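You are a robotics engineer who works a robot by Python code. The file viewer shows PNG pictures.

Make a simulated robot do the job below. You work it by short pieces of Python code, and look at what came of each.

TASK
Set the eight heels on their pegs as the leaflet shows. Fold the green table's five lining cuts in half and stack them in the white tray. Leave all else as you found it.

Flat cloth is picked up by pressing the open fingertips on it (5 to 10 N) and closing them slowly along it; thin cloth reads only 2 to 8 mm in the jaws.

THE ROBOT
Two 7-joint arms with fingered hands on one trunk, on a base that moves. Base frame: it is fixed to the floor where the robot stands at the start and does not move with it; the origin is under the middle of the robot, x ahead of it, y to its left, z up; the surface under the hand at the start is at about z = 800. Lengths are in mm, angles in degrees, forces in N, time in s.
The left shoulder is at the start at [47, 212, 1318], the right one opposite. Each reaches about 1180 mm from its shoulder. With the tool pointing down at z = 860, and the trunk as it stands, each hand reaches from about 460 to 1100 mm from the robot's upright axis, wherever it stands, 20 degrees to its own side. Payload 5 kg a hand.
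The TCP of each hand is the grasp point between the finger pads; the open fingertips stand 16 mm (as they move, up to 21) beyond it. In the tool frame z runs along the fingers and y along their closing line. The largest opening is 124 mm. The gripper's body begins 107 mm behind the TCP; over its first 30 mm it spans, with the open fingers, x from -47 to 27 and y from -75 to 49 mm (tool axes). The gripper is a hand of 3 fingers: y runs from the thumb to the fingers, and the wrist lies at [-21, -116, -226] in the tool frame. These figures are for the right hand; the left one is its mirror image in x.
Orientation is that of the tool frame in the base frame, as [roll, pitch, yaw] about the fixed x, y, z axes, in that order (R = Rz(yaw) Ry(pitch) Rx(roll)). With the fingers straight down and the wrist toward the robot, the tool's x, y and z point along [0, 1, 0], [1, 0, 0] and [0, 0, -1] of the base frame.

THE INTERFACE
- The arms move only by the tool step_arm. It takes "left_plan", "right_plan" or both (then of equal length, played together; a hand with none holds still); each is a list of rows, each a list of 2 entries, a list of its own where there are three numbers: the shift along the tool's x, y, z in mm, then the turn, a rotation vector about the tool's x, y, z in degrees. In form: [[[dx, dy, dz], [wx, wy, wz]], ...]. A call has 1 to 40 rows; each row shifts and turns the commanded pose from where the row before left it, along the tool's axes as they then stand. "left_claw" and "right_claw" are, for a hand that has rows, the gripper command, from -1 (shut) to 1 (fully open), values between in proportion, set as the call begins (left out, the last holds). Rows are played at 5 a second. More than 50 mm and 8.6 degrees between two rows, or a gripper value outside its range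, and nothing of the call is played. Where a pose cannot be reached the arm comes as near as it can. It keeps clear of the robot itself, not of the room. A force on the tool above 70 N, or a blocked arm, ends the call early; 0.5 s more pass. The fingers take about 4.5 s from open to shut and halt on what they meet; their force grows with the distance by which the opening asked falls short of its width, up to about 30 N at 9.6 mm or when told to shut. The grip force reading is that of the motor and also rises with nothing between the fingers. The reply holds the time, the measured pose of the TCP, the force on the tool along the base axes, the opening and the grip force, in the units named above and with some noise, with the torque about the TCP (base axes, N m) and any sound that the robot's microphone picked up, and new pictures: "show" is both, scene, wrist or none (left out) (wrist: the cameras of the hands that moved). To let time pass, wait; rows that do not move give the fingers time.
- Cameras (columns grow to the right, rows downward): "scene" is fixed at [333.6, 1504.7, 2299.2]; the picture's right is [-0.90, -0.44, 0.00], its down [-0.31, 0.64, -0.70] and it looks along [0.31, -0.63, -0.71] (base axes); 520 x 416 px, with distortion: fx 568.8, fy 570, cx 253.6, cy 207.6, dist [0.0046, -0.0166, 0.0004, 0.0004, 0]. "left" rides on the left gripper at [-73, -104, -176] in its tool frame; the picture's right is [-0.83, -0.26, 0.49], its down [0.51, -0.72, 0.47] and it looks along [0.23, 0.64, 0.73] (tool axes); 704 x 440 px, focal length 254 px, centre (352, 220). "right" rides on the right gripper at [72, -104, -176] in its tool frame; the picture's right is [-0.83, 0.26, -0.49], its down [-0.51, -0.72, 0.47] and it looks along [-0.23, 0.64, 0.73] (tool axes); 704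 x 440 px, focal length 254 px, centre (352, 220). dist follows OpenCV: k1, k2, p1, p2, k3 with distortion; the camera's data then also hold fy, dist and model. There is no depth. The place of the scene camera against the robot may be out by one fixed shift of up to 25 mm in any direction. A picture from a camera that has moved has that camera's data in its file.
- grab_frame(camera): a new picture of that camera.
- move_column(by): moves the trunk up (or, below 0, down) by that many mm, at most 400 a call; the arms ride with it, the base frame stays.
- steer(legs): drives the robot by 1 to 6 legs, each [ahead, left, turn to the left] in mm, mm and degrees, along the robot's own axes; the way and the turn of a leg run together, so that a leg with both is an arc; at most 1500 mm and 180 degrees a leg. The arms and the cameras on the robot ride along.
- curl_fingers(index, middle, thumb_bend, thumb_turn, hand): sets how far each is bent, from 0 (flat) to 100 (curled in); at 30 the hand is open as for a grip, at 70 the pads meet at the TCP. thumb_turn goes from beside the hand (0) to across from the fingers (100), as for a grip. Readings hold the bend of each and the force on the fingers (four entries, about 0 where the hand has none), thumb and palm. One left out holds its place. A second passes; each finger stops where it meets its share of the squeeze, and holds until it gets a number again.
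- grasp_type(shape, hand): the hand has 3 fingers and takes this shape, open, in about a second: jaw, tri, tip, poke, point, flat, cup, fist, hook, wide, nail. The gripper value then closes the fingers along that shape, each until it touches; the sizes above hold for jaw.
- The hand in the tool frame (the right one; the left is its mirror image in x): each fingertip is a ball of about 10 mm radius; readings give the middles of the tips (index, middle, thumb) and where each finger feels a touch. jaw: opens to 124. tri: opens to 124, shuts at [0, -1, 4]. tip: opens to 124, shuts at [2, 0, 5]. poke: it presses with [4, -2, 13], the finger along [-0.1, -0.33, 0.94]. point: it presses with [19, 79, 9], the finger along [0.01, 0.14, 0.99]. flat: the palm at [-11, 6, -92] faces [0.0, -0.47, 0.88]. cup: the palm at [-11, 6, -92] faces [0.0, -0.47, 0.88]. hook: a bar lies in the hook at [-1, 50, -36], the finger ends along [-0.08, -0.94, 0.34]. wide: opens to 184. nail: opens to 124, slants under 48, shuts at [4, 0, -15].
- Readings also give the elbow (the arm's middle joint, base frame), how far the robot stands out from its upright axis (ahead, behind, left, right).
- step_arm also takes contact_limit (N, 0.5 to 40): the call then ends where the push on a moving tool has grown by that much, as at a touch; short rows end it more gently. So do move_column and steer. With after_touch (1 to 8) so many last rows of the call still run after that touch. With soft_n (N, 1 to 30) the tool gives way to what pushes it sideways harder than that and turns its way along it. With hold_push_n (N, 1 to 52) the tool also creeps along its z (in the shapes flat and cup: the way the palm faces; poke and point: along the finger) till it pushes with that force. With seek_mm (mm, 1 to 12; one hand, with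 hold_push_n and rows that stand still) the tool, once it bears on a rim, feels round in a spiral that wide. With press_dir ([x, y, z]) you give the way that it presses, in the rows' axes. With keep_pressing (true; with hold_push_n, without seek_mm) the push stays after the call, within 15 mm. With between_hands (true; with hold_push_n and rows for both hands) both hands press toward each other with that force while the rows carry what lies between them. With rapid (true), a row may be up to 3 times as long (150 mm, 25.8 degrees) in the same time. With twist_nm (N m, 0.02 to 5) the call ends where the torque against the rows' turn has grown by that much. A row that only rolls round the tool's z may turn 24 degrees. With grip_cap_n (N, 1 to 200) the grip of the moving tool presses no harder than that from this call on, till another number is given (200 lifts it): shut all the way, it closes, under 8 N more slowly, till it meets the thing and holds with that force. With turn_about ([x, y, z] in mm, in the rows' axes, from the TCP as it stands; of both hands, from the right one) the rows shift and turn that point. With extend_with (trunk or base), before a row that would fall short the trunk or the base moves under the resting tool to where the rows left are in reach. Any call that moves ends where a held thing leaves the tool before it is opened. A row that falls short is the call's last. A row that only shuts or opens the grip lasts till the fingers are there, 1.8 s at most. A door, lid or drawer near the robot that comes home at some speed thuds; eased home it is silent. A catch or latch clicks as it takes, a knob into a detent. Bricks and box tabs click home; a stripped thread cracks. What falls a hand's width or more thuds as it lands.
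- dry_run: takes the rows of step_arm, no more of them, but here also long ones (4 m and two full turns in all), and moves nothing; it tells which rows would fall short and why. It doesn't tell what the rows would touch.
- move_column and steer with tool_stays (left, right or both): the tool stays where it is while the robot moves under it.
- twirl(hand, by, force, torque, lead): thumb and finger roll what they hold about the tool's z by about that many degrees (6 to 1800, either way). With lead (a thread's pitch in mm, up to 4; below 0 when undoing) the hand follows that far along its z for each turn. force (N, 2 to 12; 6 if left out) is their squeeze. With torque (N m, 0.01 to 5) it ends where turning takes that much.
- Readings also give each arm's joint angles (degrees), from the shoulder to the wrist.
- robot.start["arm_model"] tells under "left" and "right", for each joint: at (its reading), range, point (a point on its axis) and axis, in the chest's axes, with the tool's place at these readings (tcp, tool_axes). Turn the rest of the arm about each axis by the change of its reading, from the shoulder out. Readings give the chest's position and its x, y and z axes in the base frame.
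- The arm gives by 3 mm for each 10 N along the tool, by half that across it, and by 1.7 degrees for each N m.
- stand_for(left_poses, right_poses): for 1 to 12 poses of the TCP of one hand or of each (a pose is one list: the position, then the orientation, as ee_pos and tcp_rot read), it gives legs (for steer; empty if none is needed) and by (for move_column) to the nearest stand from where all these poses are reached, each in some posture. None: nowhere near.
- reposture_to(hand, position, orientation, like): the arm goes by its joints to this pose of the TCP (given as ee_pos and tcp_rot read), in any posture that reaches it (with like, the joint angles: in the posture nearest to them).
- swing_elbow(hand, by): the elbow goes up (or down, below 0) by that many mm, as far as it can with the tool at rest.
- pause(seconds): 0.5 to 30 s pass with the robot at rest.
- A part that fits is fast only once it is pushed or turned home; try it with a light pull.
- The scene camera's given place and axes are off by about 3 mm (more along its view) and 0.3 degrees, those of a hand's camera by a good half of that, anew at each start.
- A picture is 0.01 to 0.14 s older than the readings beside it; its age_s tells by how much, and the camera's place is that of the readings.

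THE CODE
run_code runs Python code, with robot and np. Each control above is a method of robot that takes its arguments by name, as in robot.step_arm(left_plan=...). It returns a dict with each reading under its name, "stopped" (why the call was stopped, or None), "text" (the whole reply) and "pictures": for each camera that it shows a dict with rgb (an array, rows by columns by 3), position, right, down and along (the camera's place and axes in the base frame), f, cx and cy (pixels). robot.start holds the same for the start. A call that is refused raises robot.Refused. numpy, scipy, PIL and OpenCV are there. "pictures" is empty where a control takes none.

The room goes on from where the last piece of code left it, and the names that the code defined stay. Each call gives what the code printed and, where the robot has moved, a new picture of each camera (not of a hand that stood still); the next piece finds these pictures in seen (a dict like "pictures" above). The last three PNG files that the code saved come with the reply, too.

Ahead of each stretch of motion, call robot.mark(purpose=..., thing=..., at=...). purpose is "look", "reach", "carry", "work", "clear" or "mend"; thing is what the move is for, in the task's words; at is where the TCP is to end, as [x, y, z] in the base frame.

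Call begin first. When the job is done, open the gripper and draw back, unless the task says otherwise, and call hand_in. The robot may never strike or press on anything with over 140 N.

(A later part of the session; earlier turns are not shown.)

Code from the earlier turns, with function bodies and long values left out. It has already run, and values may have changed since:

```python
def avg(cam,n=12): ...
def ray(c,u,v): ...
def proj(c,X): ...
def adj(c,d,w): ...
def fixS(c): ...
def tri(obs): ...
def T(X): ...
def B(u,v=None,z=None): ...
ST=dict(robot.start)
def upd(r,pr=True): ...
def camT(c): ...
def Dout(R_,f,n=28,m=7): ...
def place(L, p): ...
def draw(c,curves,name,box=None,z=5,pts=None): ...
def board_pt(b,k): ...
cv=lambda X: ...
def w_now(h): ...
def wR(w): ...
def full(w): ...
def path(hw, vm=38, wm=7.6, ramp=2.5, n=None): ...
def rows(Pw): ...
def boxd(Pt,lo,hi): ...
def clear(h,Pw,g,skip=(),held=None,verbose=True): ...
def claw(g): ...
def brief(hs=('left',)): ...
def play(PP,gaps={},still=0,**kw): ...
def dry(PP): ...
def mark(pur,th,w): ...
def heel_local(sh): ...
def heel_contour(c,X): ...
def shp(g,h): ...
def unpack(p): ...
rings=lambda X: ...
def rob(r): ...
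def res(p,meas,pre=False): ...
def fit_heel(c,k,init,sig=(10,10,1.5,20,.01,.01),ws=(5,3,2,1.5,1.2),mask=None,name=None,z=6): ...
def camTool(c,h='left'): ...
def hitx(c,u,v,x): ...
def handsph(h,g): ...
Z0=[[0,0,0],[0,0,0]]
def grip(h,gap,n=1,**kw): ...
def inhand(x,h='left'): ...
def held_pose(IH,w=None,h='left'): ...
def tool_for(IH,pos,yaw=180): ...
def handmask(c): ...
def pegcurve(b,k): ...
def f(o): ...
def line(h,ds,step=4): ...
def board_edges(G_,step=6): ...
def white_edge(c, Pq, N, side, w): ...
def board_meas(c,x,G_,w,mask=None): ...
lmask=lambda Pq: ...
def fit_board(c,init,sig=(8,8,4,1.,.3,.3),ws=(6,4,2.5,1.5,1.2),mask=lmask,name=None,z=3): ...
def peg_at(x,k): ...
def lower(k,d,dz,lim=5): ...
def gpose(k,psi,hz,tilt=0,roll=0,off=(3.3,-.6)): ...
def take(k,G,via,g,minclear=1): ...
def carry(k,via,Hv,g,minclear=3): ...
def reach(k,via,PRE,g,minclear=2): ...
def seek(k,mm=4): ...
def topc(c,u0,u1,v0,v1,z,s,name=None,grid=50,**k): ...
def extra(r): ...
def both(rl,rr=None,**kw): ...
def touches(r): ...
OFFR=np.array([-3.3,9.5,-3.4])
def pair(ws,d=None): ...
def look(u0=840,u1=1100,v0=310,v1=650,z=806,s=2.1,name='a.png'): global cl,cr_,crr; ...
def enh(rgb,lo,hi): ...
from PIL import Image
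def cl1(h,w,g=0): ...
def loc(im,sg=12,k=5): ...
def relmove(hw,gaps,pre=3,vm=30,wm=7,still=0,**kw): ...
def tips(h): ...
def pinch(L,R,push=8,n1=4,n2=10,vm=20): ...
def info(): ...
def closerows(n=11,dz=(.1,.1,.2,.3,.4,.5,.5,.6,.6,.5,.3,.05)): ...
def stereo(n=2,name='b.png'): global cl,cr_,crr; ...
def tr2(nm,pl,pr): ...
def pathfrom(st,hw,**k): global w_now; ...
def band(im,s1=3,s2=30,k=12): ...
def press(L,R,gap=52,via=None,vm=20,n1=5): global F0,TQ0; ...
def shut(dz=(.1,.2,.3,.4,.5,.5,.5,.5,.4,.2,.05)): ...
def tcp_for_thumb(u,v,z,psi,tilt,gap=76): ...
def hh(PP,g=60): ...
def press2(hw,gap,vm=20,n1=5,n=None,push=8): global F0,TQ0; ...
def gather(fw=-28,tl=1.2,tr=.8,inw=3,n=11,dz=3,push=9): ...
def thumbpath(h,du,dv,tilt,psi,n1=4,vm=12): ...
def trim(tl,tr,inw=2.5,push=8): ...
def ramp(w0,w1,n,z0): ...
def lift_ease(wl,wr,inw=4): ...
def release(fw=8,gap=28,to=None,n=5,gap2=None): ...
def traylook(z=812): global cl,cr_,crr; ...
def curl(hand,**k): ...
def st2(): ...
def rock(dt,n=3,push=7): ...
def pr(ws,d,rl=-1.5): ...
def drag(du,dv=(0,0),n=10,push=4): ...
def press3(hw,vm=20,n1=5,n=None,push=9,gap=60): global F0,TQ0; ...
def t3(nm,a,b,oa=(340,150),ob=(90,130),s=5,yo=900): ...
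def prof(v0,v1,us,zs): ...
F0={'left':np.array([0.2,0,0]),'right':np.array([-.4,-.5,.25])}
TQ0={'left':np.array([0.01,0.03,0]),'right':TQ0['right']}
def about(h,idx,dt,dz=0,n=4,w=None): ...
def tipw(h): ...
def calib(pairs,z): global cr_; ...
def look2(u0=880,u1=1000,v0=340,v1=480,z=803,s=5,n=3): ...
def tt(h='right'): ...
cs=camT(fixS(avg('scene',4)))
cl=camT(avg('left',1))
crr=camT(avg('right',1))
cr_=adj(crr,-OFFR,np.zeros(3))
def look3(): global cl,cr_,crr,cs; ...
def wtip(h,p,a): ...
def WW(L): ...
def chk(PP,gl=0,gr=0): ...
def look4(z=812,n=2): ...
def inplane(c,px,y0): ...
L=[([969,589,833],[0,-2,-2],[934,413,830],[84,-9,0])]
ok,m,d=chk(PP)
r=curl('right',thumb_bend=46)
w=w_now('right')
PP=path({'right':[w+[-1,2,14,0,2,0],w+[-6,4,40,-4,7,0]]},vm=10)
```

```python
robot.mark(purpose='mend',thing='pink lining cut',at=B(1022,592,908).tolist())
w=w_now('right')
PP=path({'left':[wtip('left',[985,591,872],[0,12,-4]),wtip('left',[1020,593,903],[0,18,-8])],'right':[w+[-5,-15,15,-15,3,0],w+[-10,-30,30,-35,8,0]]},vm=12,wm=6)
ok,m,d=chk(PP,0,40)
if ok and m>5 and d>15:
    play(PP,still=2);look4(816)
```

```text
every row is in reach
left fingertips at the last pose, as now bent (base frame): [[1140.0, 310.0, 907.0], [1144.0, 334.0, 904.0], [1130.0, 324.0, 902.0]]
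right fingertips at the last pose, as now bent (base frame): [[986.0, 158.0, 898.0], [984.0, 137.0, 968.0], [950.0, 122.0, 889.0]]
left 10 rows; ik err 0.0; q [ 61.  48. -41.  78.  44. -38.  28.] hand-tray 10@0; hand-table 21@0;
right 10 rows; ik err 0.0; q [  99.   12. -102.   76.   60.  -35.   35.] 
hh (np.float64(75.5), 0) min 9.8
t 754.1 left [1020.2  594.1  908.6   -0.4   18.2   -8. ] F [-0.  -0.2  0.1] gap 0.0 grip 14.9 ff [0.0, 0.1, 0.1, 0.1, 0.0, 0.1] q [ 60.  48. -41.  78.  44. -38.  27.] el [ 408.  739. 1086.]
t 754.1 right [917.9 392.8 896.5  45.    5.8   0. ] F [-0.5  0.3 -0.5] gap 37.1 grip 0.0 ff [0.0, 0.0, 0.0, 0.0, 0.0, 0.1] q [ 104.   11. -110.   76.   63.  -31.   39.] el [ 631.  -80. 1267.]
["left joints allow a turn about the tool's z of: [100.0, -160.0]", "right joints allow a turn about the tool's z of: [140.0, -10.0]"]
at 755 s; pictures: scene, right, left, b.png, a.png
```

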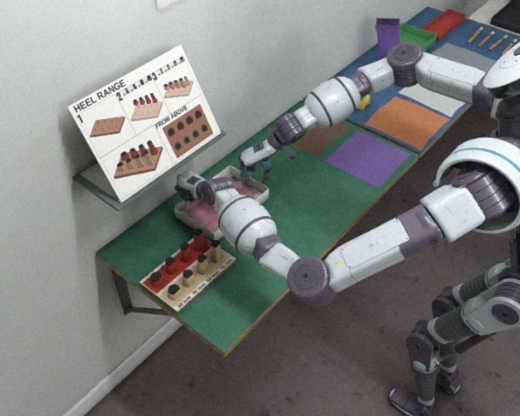

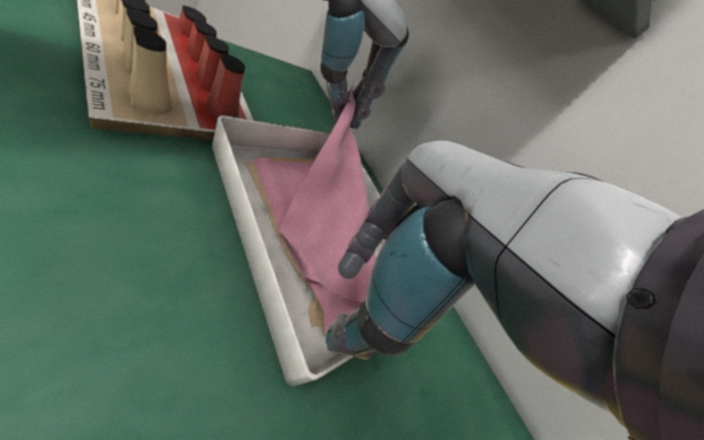

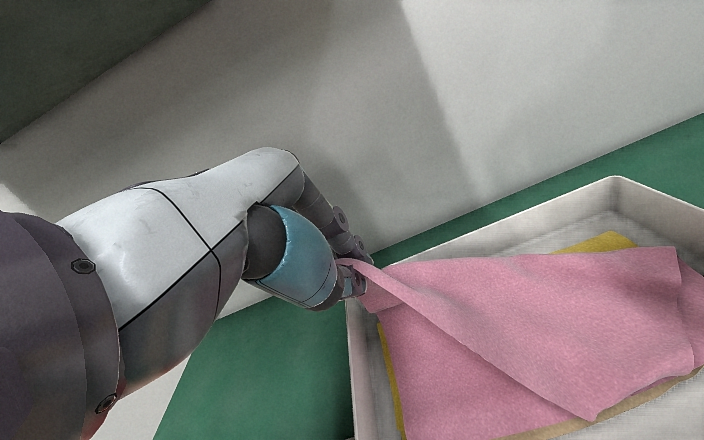

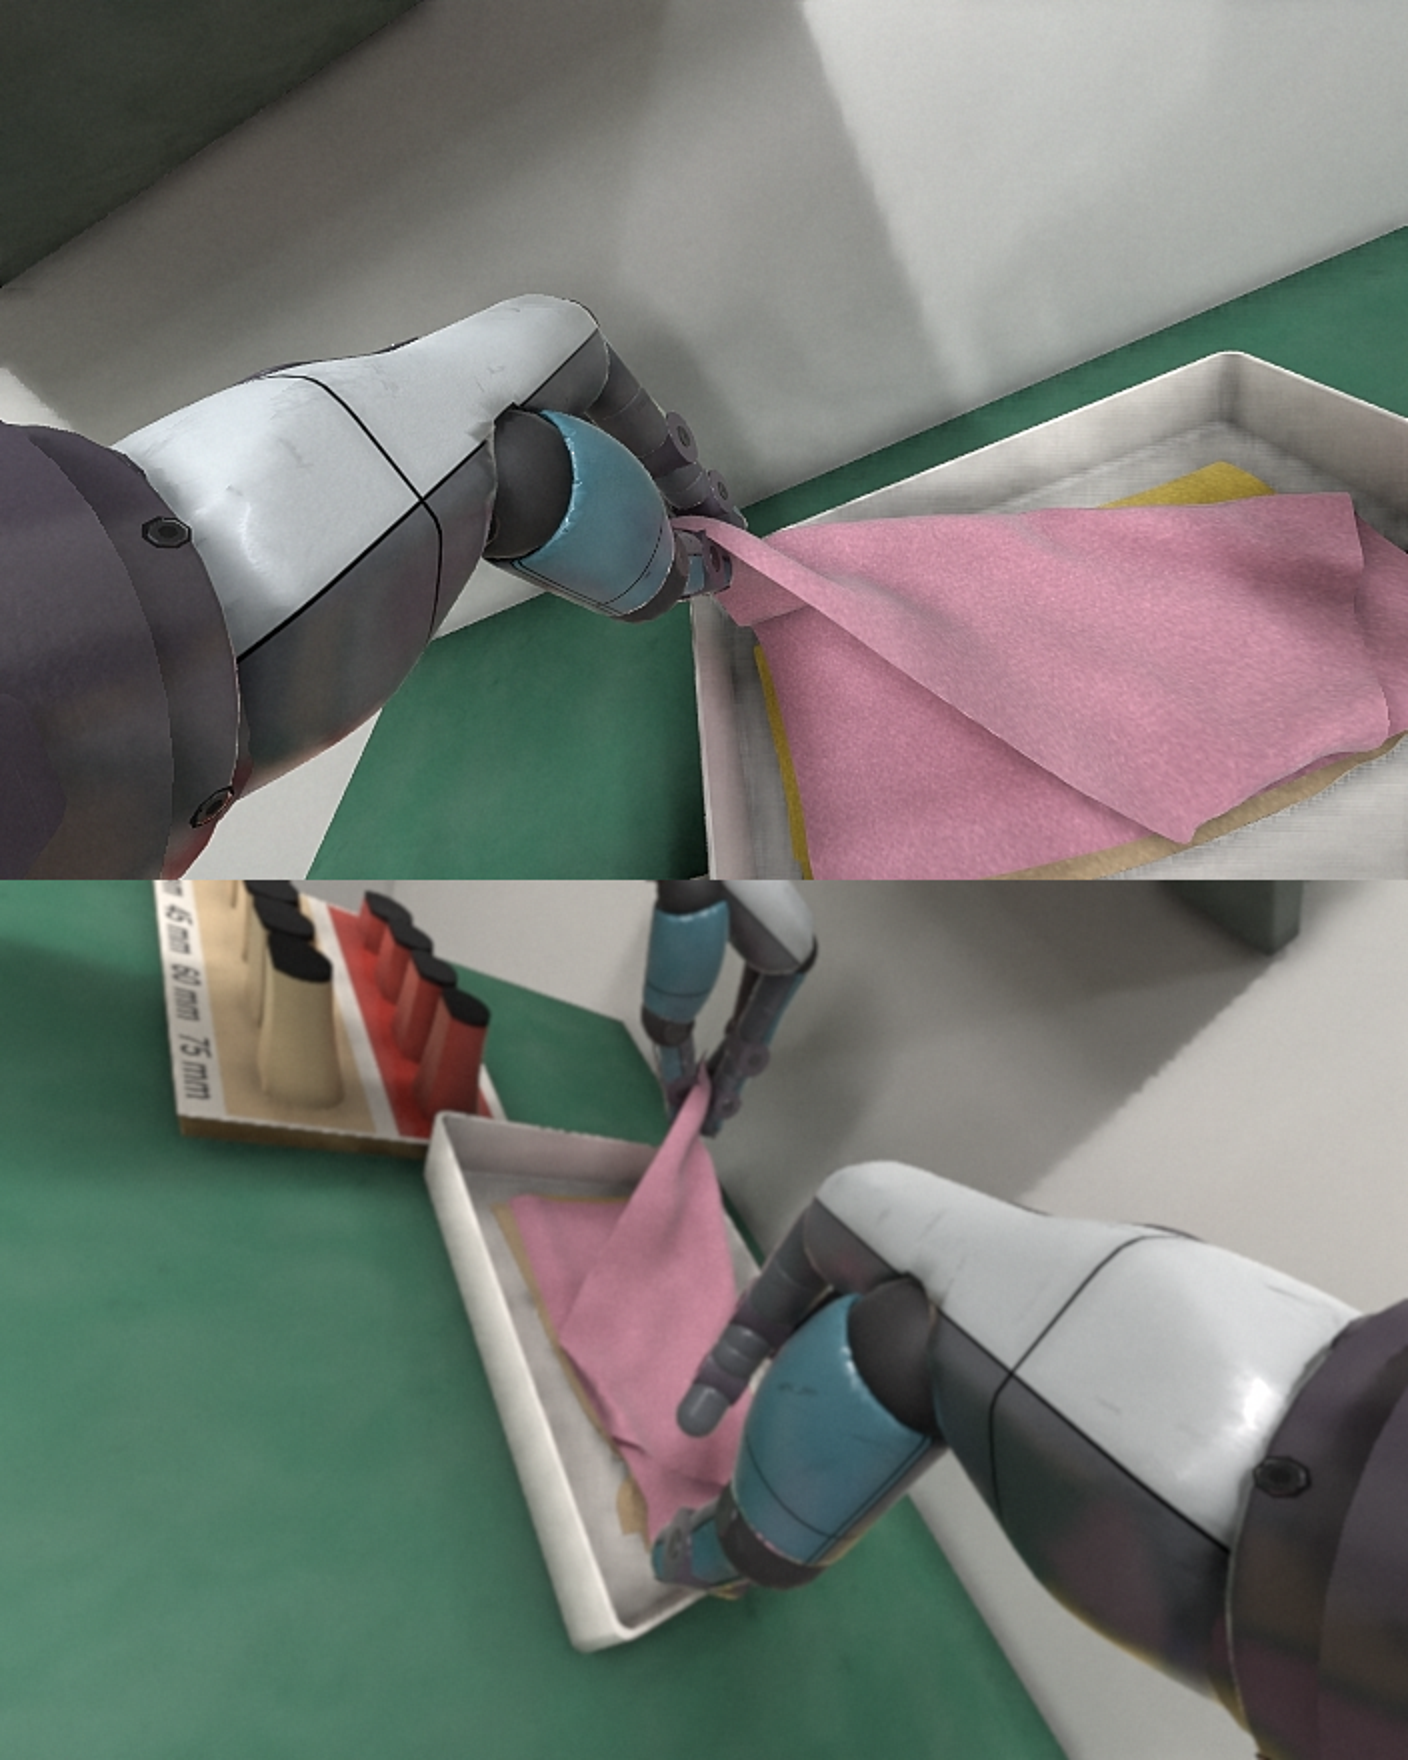

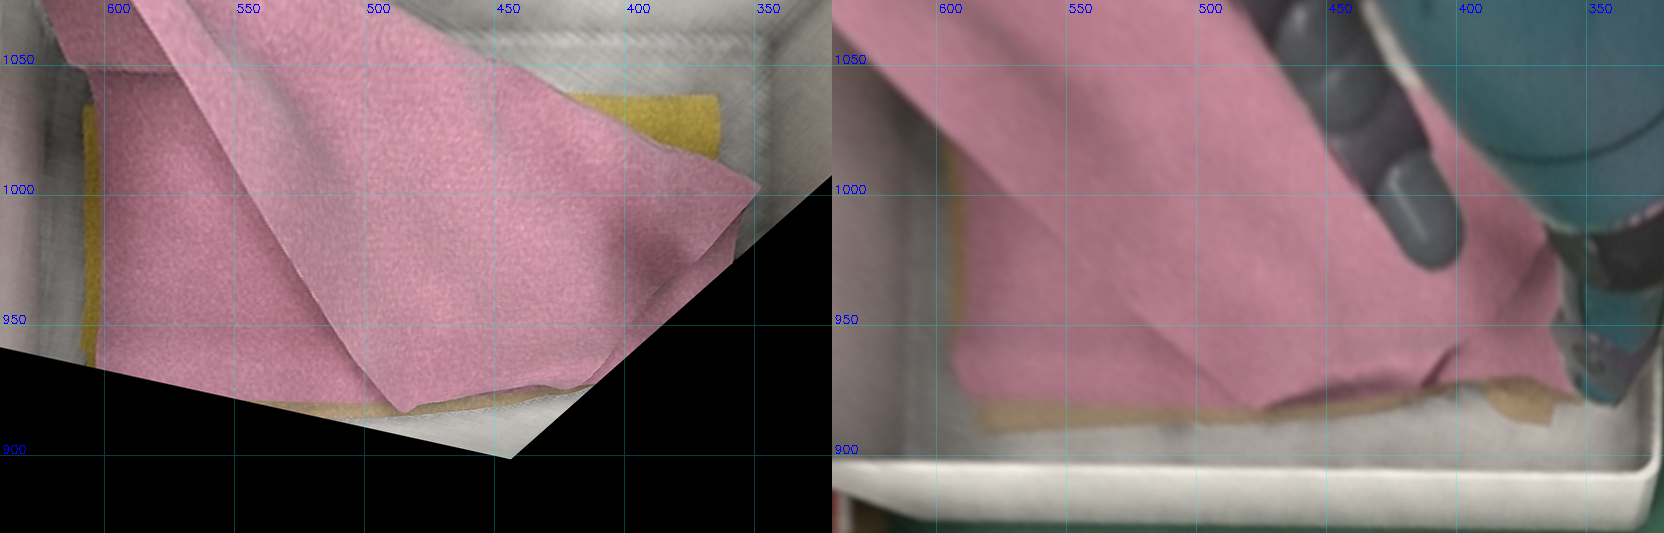

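```python
w=w_now('right')
PP=path({'left':[wtip('left',[965,575,975],[0,26,-8]),wtip('left',[895,540,1065],[0,26,-8]),wtip('left',[868,440,1150],[0,20,-10]),wtip('left',[880,310,1160],[0,14,-12])],
 'right':[[895,330,925,35,10,4],[860,240,960,15,12,20],[830,130,990,-5,10,40],[830,60,1000,-12,10,55]]},vm=22,wm=6)
ok,m,d=chk(PP,0,90)
if ok and m>12 and d>15:
    robot.mark(purpose='mend',thing='pink lining cut',at=B(PP['left'][-1][:3]).tolist())
    play(PP,still=3);
    r=upd(robot.grasp_type(shape='jaw',hand='right'));print(ST['right_fingertips']);look3()
```

```text
every row is in reach
left fingertips at the last pose, as now bent (base frame): [[936.0, 70.0, 1164.0], [940.0, 94.0, 1160.0], [925.0, 84.0, 1160.0]]
right fingertips at the last pose, as now bent (base frame): [[823.0, -147.0, 1005.0], [778.0, -199.0, 1031.0], [781.0, -123.0, 988.0]]
left 25 rows; ik err 0.0; q [ 72.  38. -39. 115.  35. -85.  55.] hand-shelf 24@7;
right 25 rows; ik err 0.0; q [ 69.  61. -72. 118.   9. -33. 127.] hand-tray 27@0;
hh (np.float64(131.5), 0) min 24.4
t 764.6 left [ 882.1  310.9 1166.     0.3   14.   -11.9] F [ 0.3 -0.1 -0.2] gap 0.0 grip 15.3 ff [0.1, 0.0, 0.1, 0.1, 0.1, 0.0] q [ 73.  38. -40. 115.  35. -85.  55.] el [ 496.  675. 1113.]
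t 764.6 right [ 830.9   60.  1000.2  -11.8   10.    55. ] F [ 0.3  0.2 -0.3] gap 37.1 grip 0.1 ff [0.0, 0.0, 0.1, 0.0, 0.0, 0.1] q [ 70.  61. -72. 118.   9. -33. 127.] el [ 368. -423. 1163.]
["left joints allow a turn about the tool's z of: [220.0, -110.0]", "right joints allow a turn about the tool's z of: [110.0, -360.0]"]
[[7.0, 66.9, 4.6], [-14.8, 65.4, 6.0], [-0.6, -71.4, 3.3]]
at 767 s; pictures: scene, right, left, b.png, a.png
```

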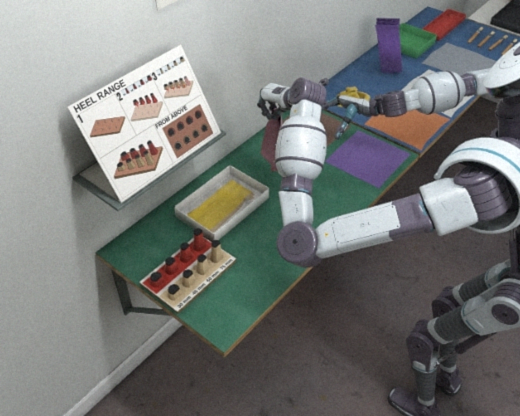

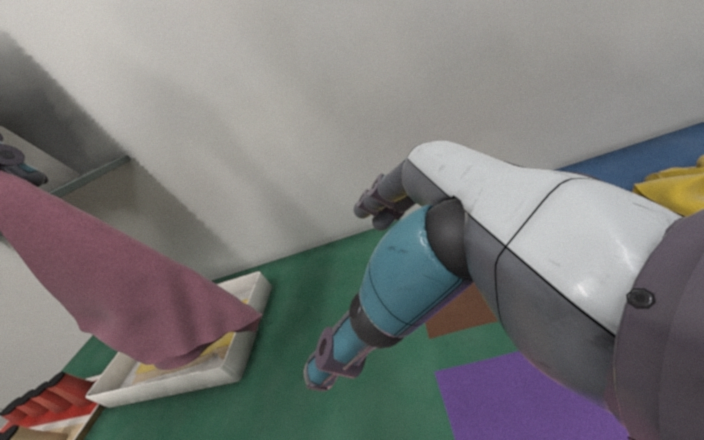

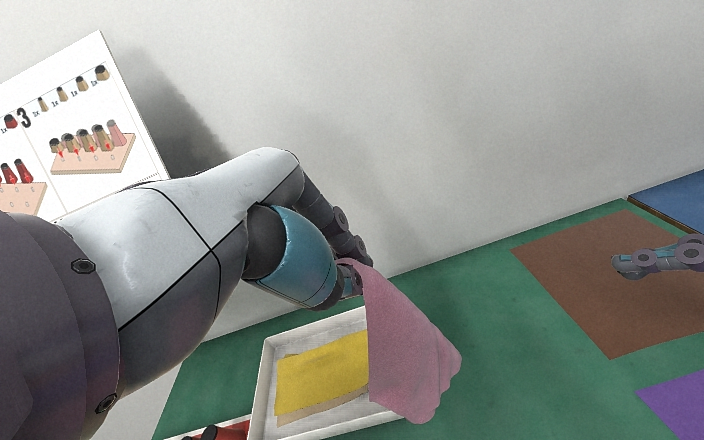

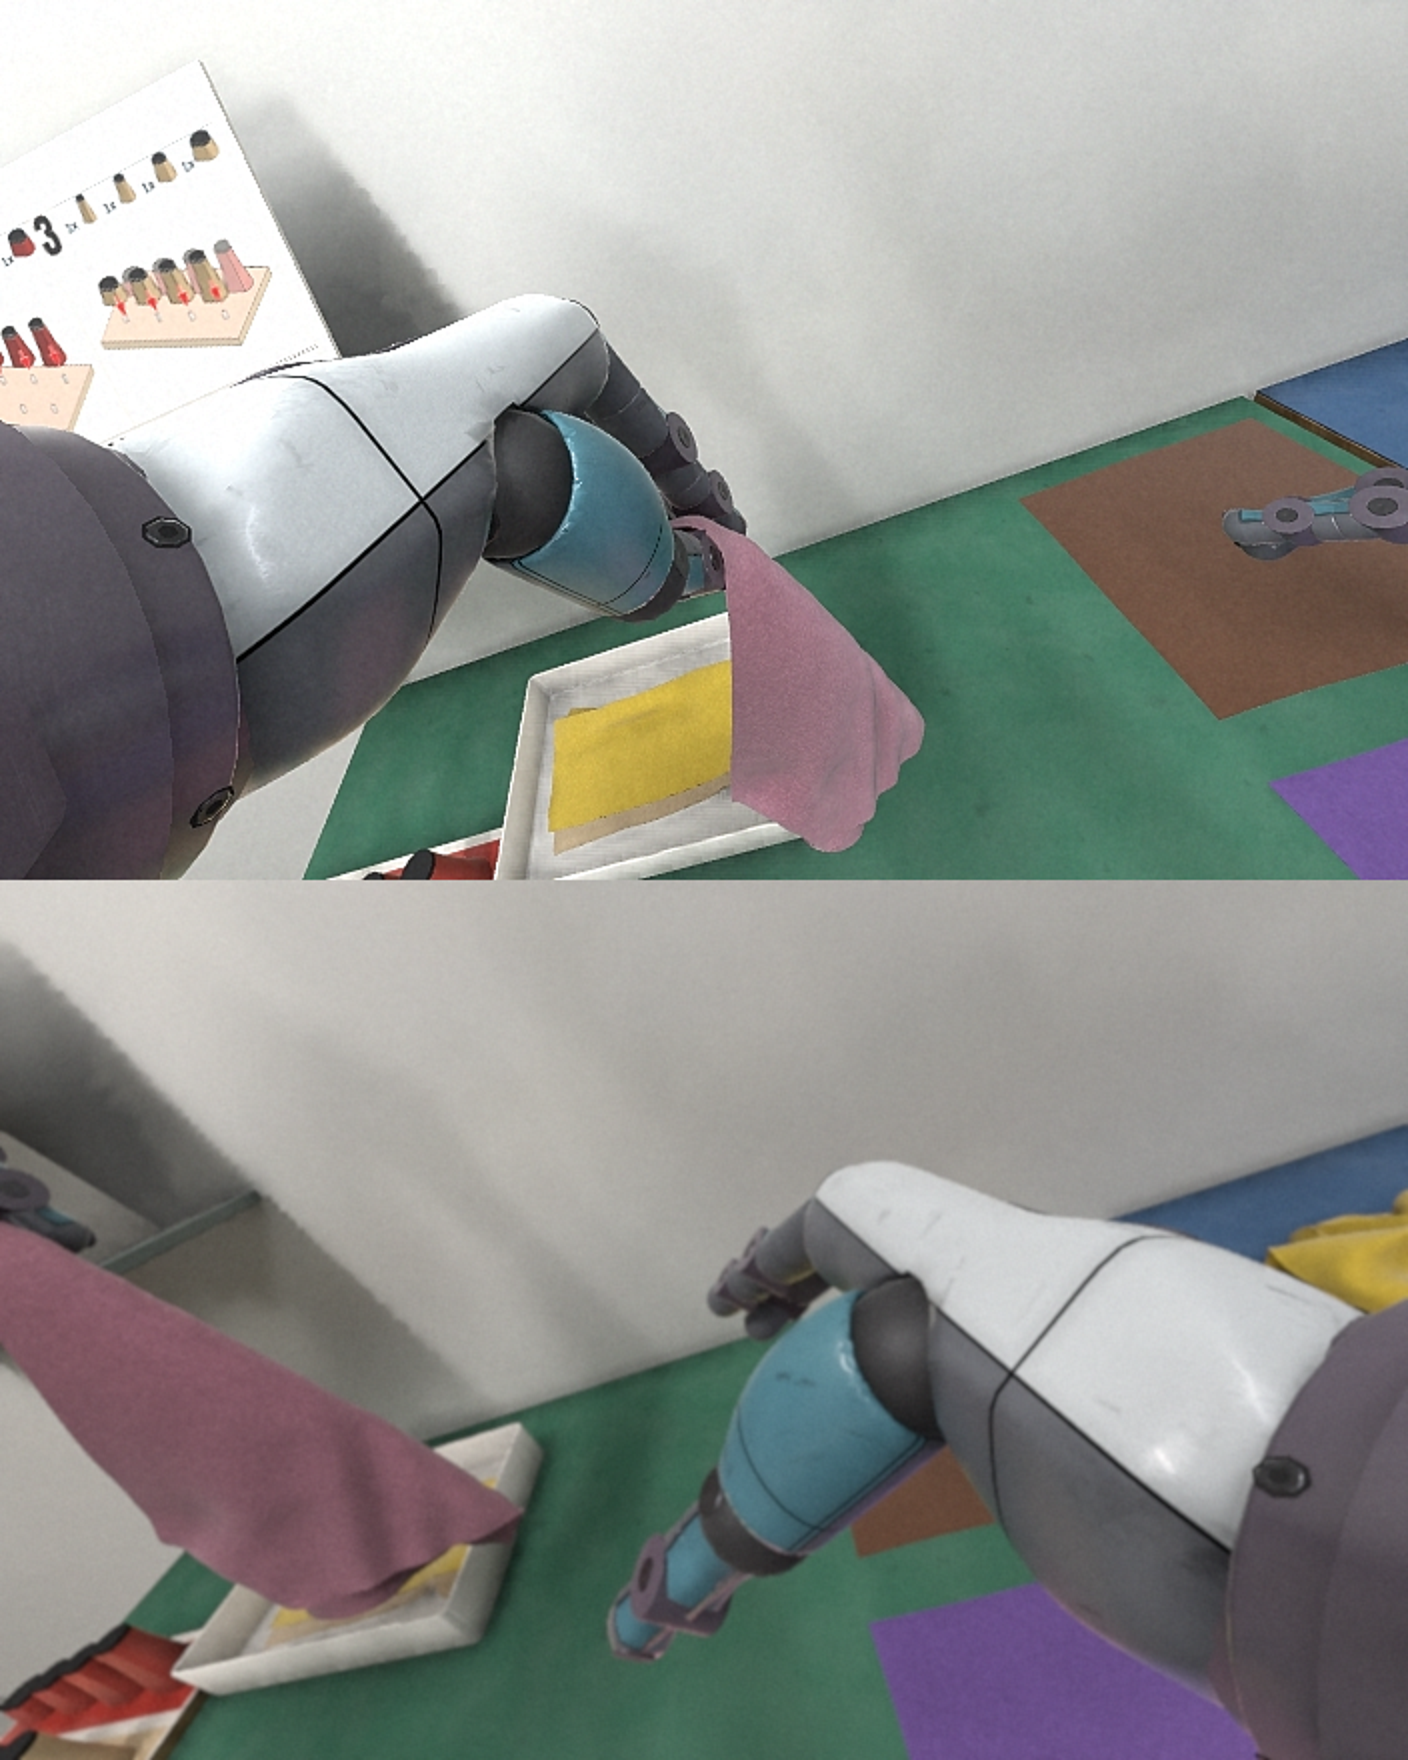

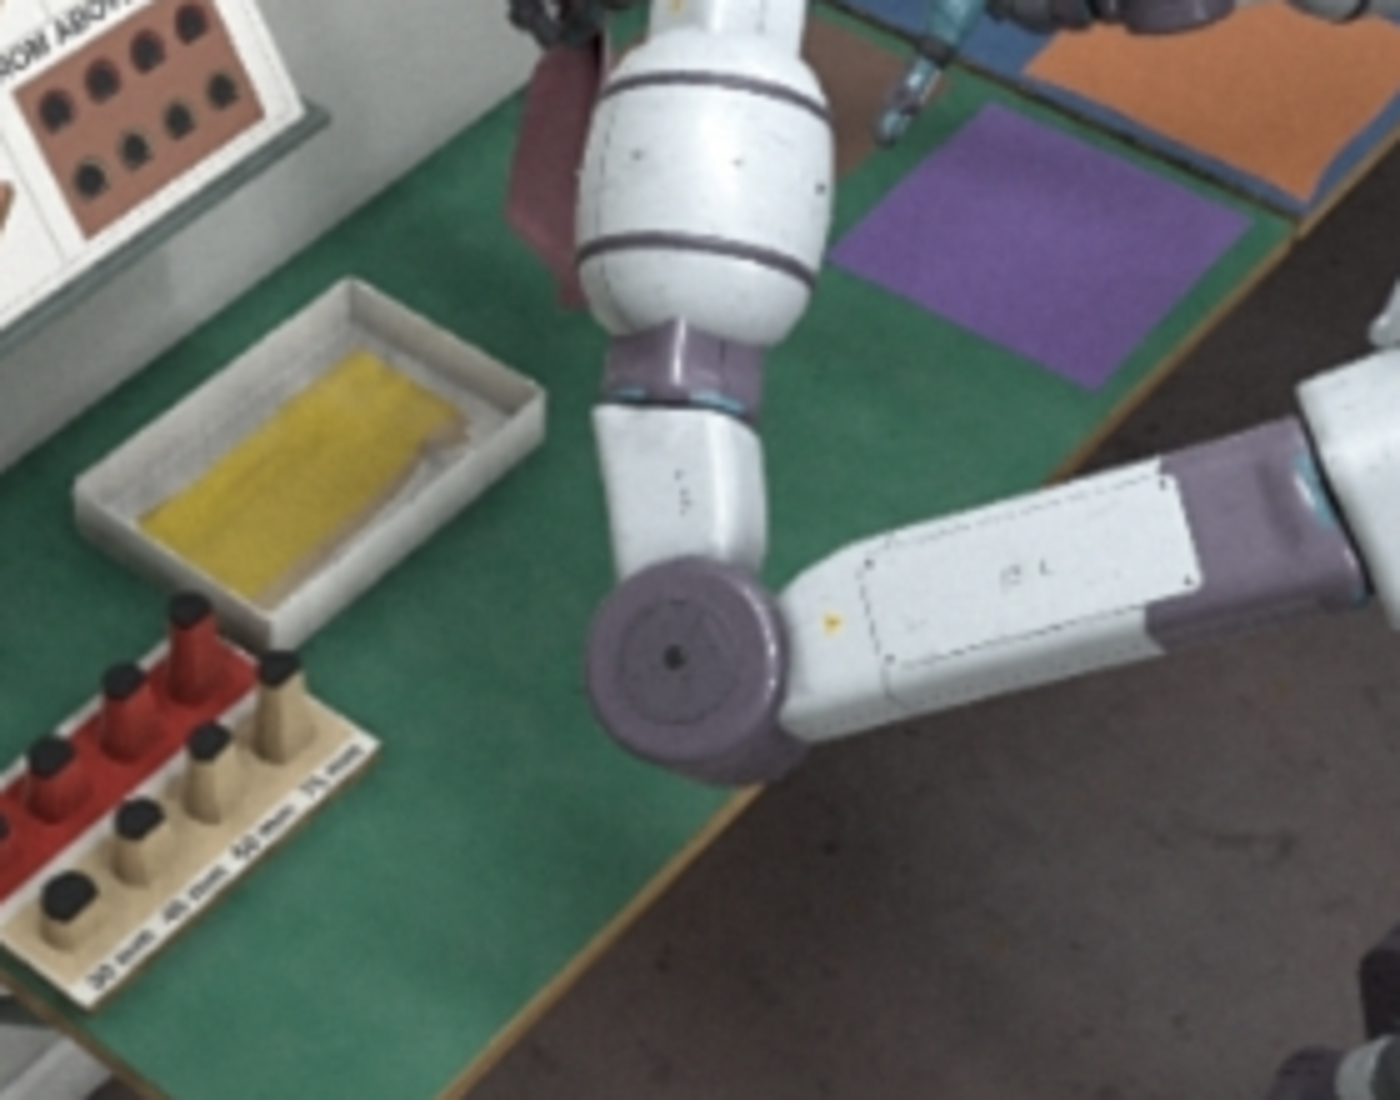

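```python
P=np.mean(tipw('left'),0);print(P)
Lp={'l1':(733,801),'l2':(833,852),'l3':(923,728)};Rp={'r1':(160,1545),'r2':(325,1618),'r3':(522,1518),'r4':(400,1598)};Sp={'s1':(261,152.6),'s2':(272,170.6)}
for a,pa in Lp.items():
    for b_,pb in Rp.items():
        X,e=tri([(cl,(pa[0]/2,pa[1]/2)),(cr_,(pb[0]/2,(pb[1]-880)/2))])
        if max(e)<8: print(a,b_,X.round(),e,np.linalg.norm(X-P).round(),(proj(cs,X)).round(1))
    for b_,pb in Sp.items():
        X,e=tri([(cl,(pa[0]/2,pa[1]/2)),(cs,pb)])
        if max(e)<8: print(a,b_,X.round(),e,np.linalg.norm(X-P).round(),(proj(cr_,X)*2+[0,880]).round())
d=ray(cl,366.3,400.3)
for t in np.arange(300,480,20):
    X=cl['position']+d*t;print(X.round(),np.linalg.norm(X-P).round(),(proj(cr_,X)*2+[0,880]).round(),proj(cs,X).round())
A=Image.fromarray(cl['rgb'][240:440,320:480]).resize((800,1000),Image.BICUBIC)
Bq=Image.fromarray(crr['rgb'][180:380,40:280]).resize((1200,1000),Image.BICUBIC)
Image.fromarray(np.hstack([enh(np.array(A),40,200),enh(np.array(Bq),20,160)])).save('a.png')
```

```text
[ 883.66666667  312.03333333 1161.56666667]
l1 r1 [ 841.  355. 1023.] [2.13, 2.27] 151.0 [273.9 157.2]
l1 r2 [876. 395. 891.] [5.79, 6.12] 283.0 [258.3 187. ]
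l1 r4 [909. 411. 826.] [3.42, 3.48] 351.0 [248.4 198.1]
l2 r2 [831. 322. 938.] [4.17, 4.32] 230.0 [281.3 172.1]
l3 r3 [899. 238. 893.] [5.36, 5.49] 279.0 [280.4 161.7]
l3 s2 [924. 241. 830.] [6.92, 2.54] 342.0 [ 568. 1542.]
[ 830.  349. 1050.] 129.0 [  96. 1538.] [278. 152.]
[ 836.  354. 1032.] 144.0 [ 137. 1548.] [275. 156.]
[ 842.  359. 1013.] 161.0 [ 173. 1557.] [273. 160.]
[849. 364. 995.] 178.0 [ 206. 1564.] [270. 164.]
[855. 370. 977.] 196.0 [ 235. 1571.] [268. 168.]
[861. 375. 958.] 214.0 [ 261. 1578.] [265. 172.]
[867. 380. 940.] 232.0 [ 284. 1584.] [263. 176.]
[873. 385. 922.] 251.0 [ 306. 1589.] [261. 180.]
[879. 390. 903.] 270.0 [ 325. 1594.] [258. 183.]
at 767 s; pictures: a.png
```

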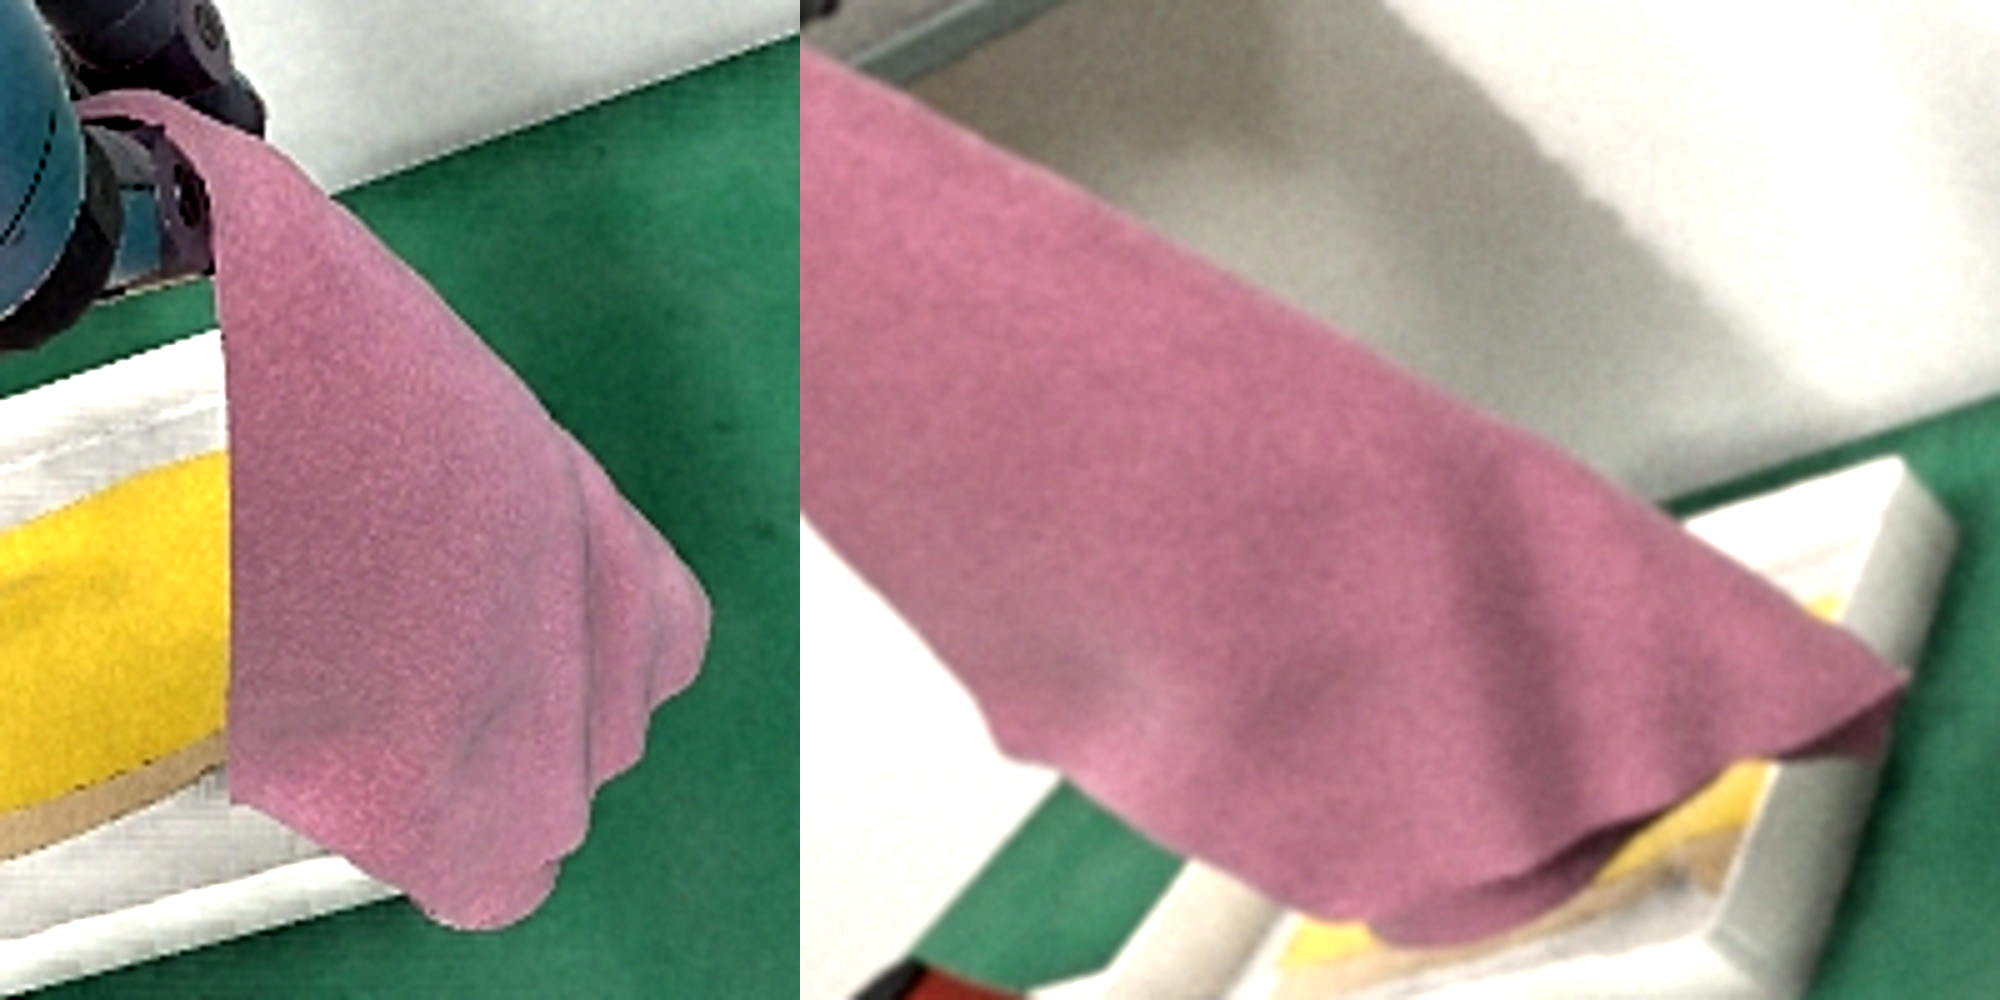

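```python
robot.mark(purpose='mend',thing='pink lining cut',at=B(880,290,1165).tolist())
PP=path({'left':[wtip('left',[880,290,1162],[0,8,38])]},vm=20,wm=6)
ok,m,d=chk(PP,0,124)
if ok and m>12 and d>15:
    play(PP,still=3);look3()
```

```text
every row is in reach
left fingertips at the last pose, as now bent (base frame): [[929.0, 53.0, 1156.0], [932.0, 71.0, 1173.0], [919.0, 65.0, 1164.0]]
left 11 rows; ik err 0.0; q [  95.   26.  -70.  105.   22. -113.   38.] 
hh (np.float64(147.1), 11) min 116.9
t 769.7 left [ 880.7  286.9 1166.4   -0.5    7.7   37.8] F [-0.  -0.2 -0.5] gap 0.0 grip 15.0 ff [0.0, 0.1, 0.0, 0.0, 0.1, 0.0] q [  93.   26.  -68.  105.   20. -114.   36.] el [ 594.  577. 1213.]
["left joints allow a turn about the tool's z of: [190.0, -110.0]"]
at 771 s; pictures: scene, left, b.png, a.png
```

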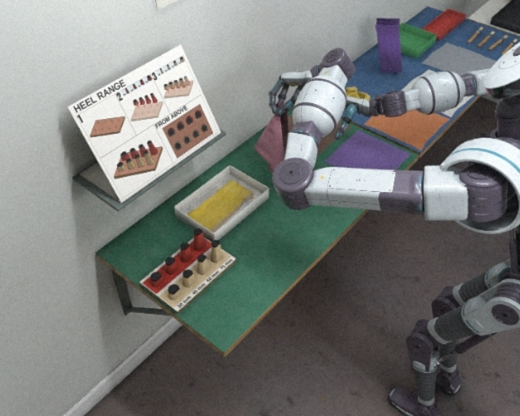

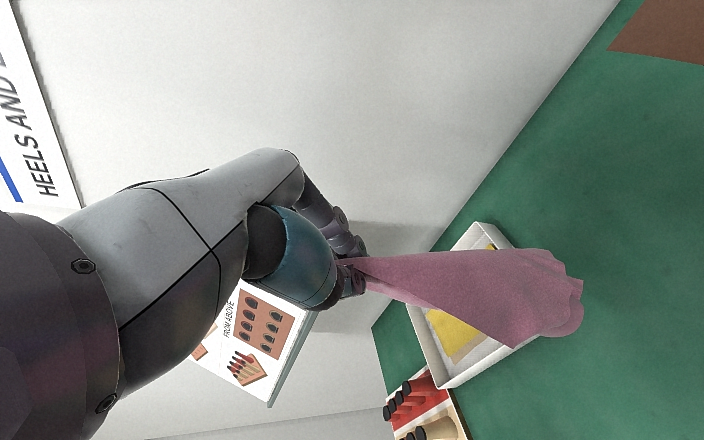

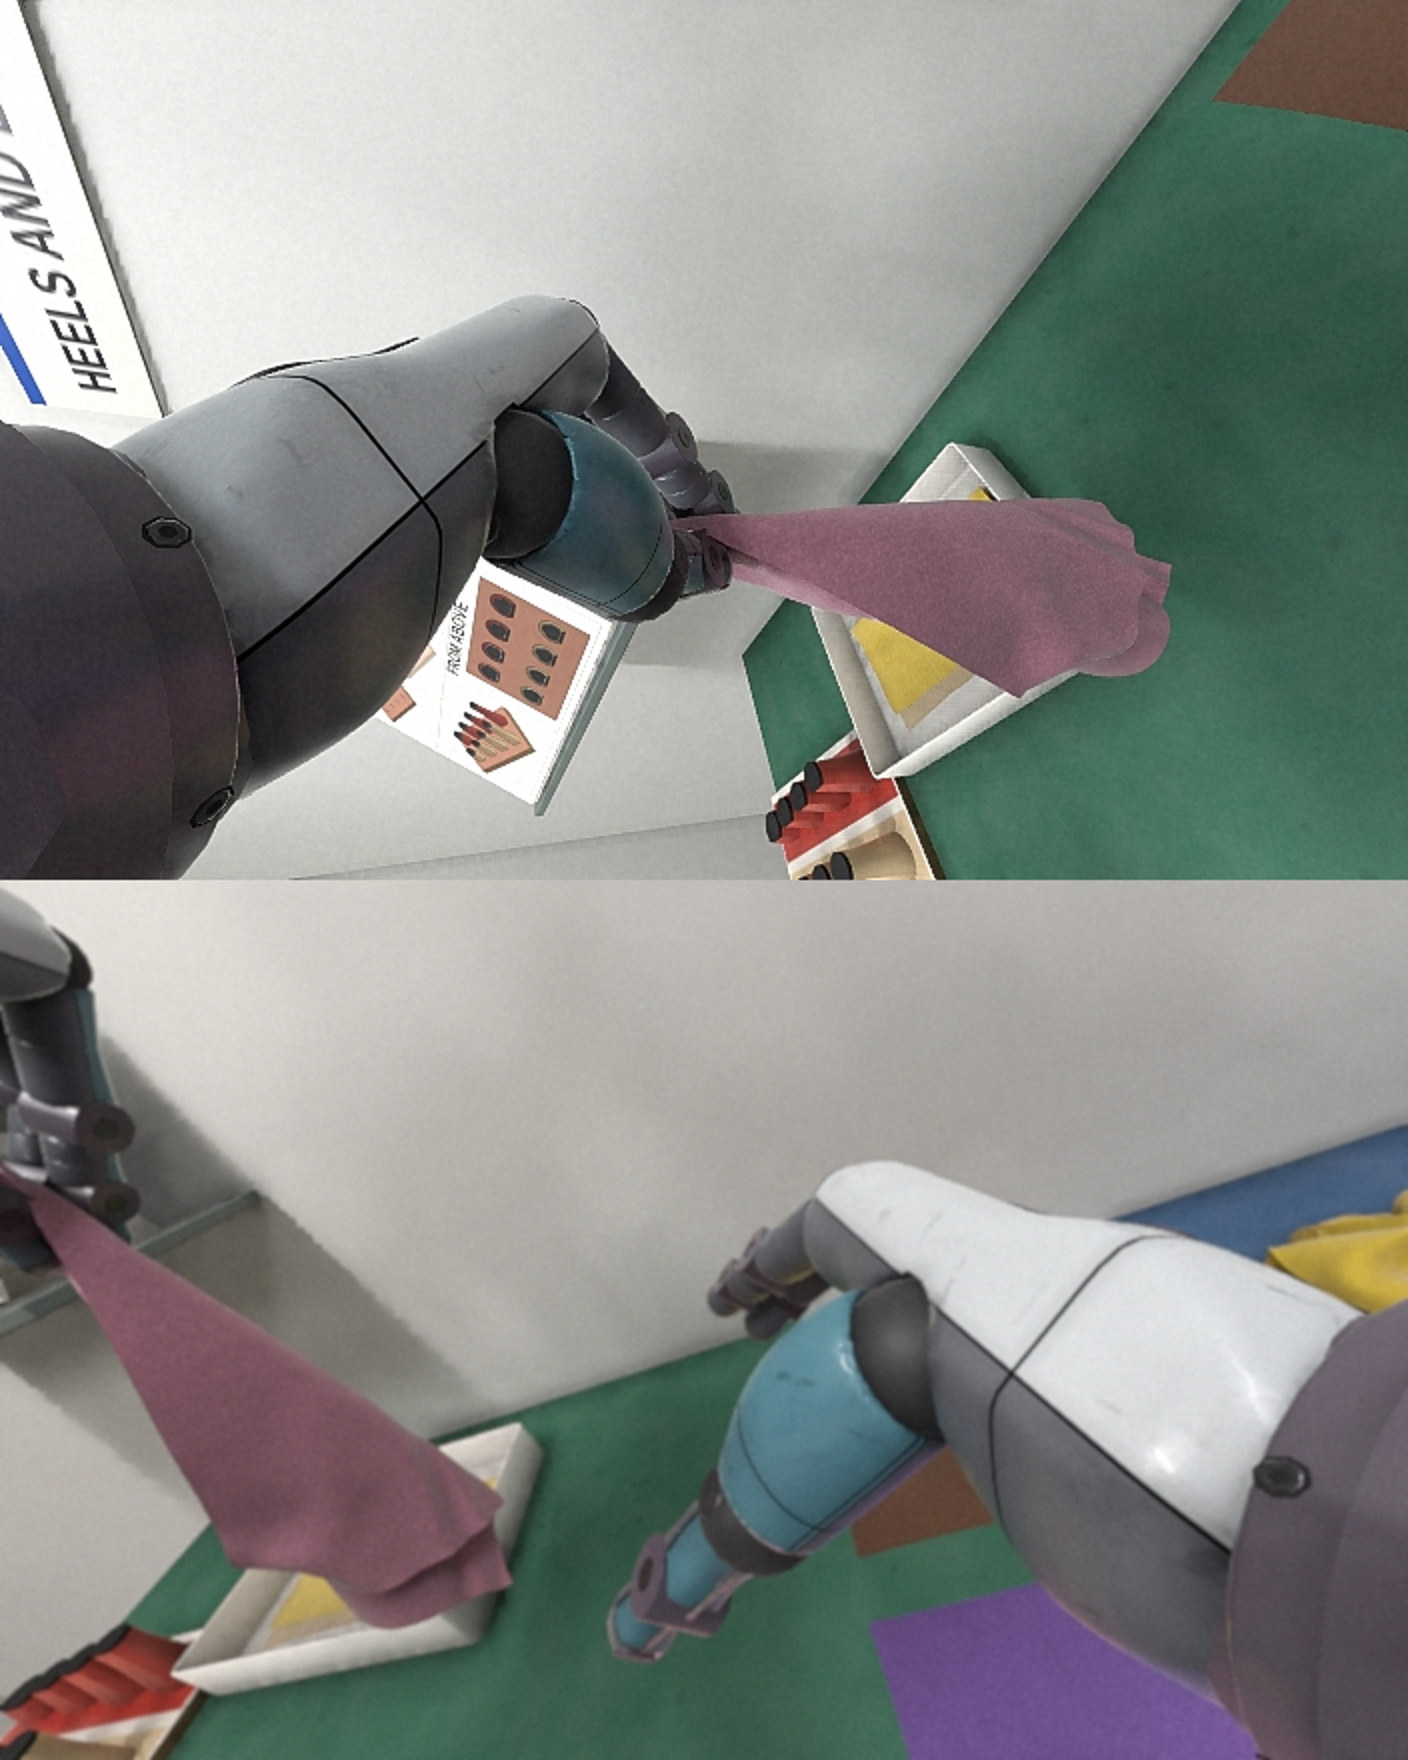

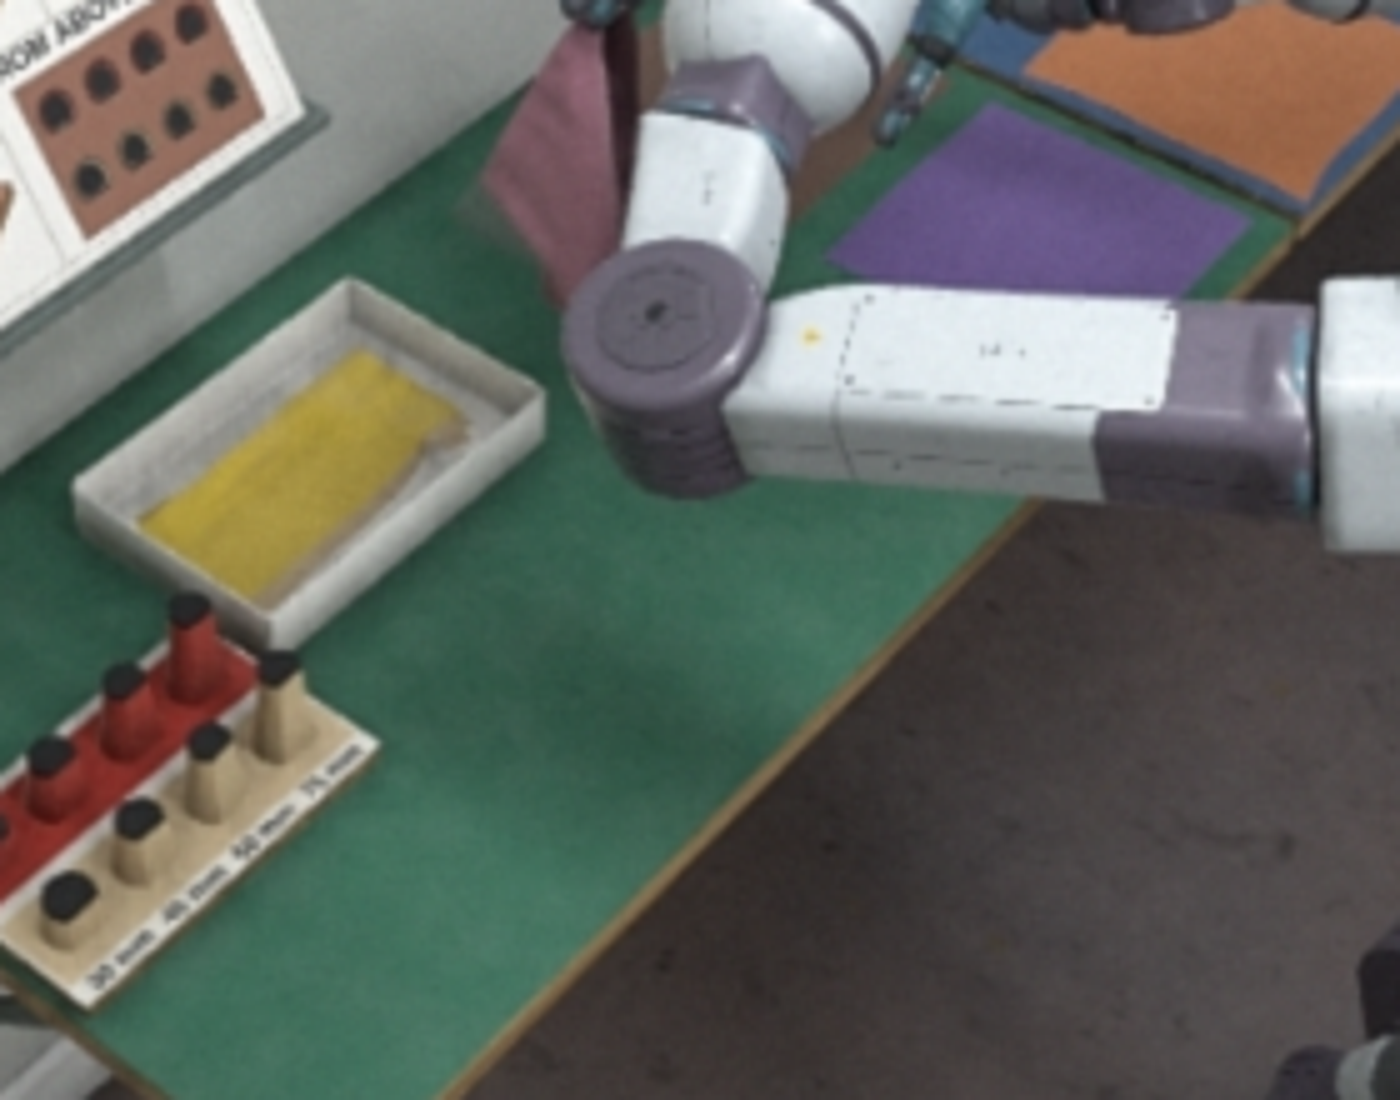

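```python
import time
time.sleep(2)
cs=camT(fixS(avg('scene',6)));cl=camT(avg('left',2));crr=camT(avg('right',2));cr_=adj(crr,-OFFR,np.zeros(3))
A=Image.fromarray(cl['rgb'][220:370,330:600]).resize((1620,900),Image.BICUBIC)
Bq=Image.fromarray(crr['rgb'][230:380,20:290]).resize((1620,900),Image.BICUBIC)
Image.fromarray(np.vstack([enh(np.array(A),30,170),enh(np.array(Bq),30,160)])).save('a.png')
Image.fromarray(enh(np.array(Image.fromarray(cs['rgb'][90:190,235:315]).resize((960,1200),Image.BICUBIC)),10,150)).save('b.png')
print(tipw('left'))
```

```text
[[886.9, 281.9, 1156.5], [885.5, 300.5, 1172.2], [874.9, 290.8, 1164.5]]
at 773 s; pictures: a.png, b.png
```

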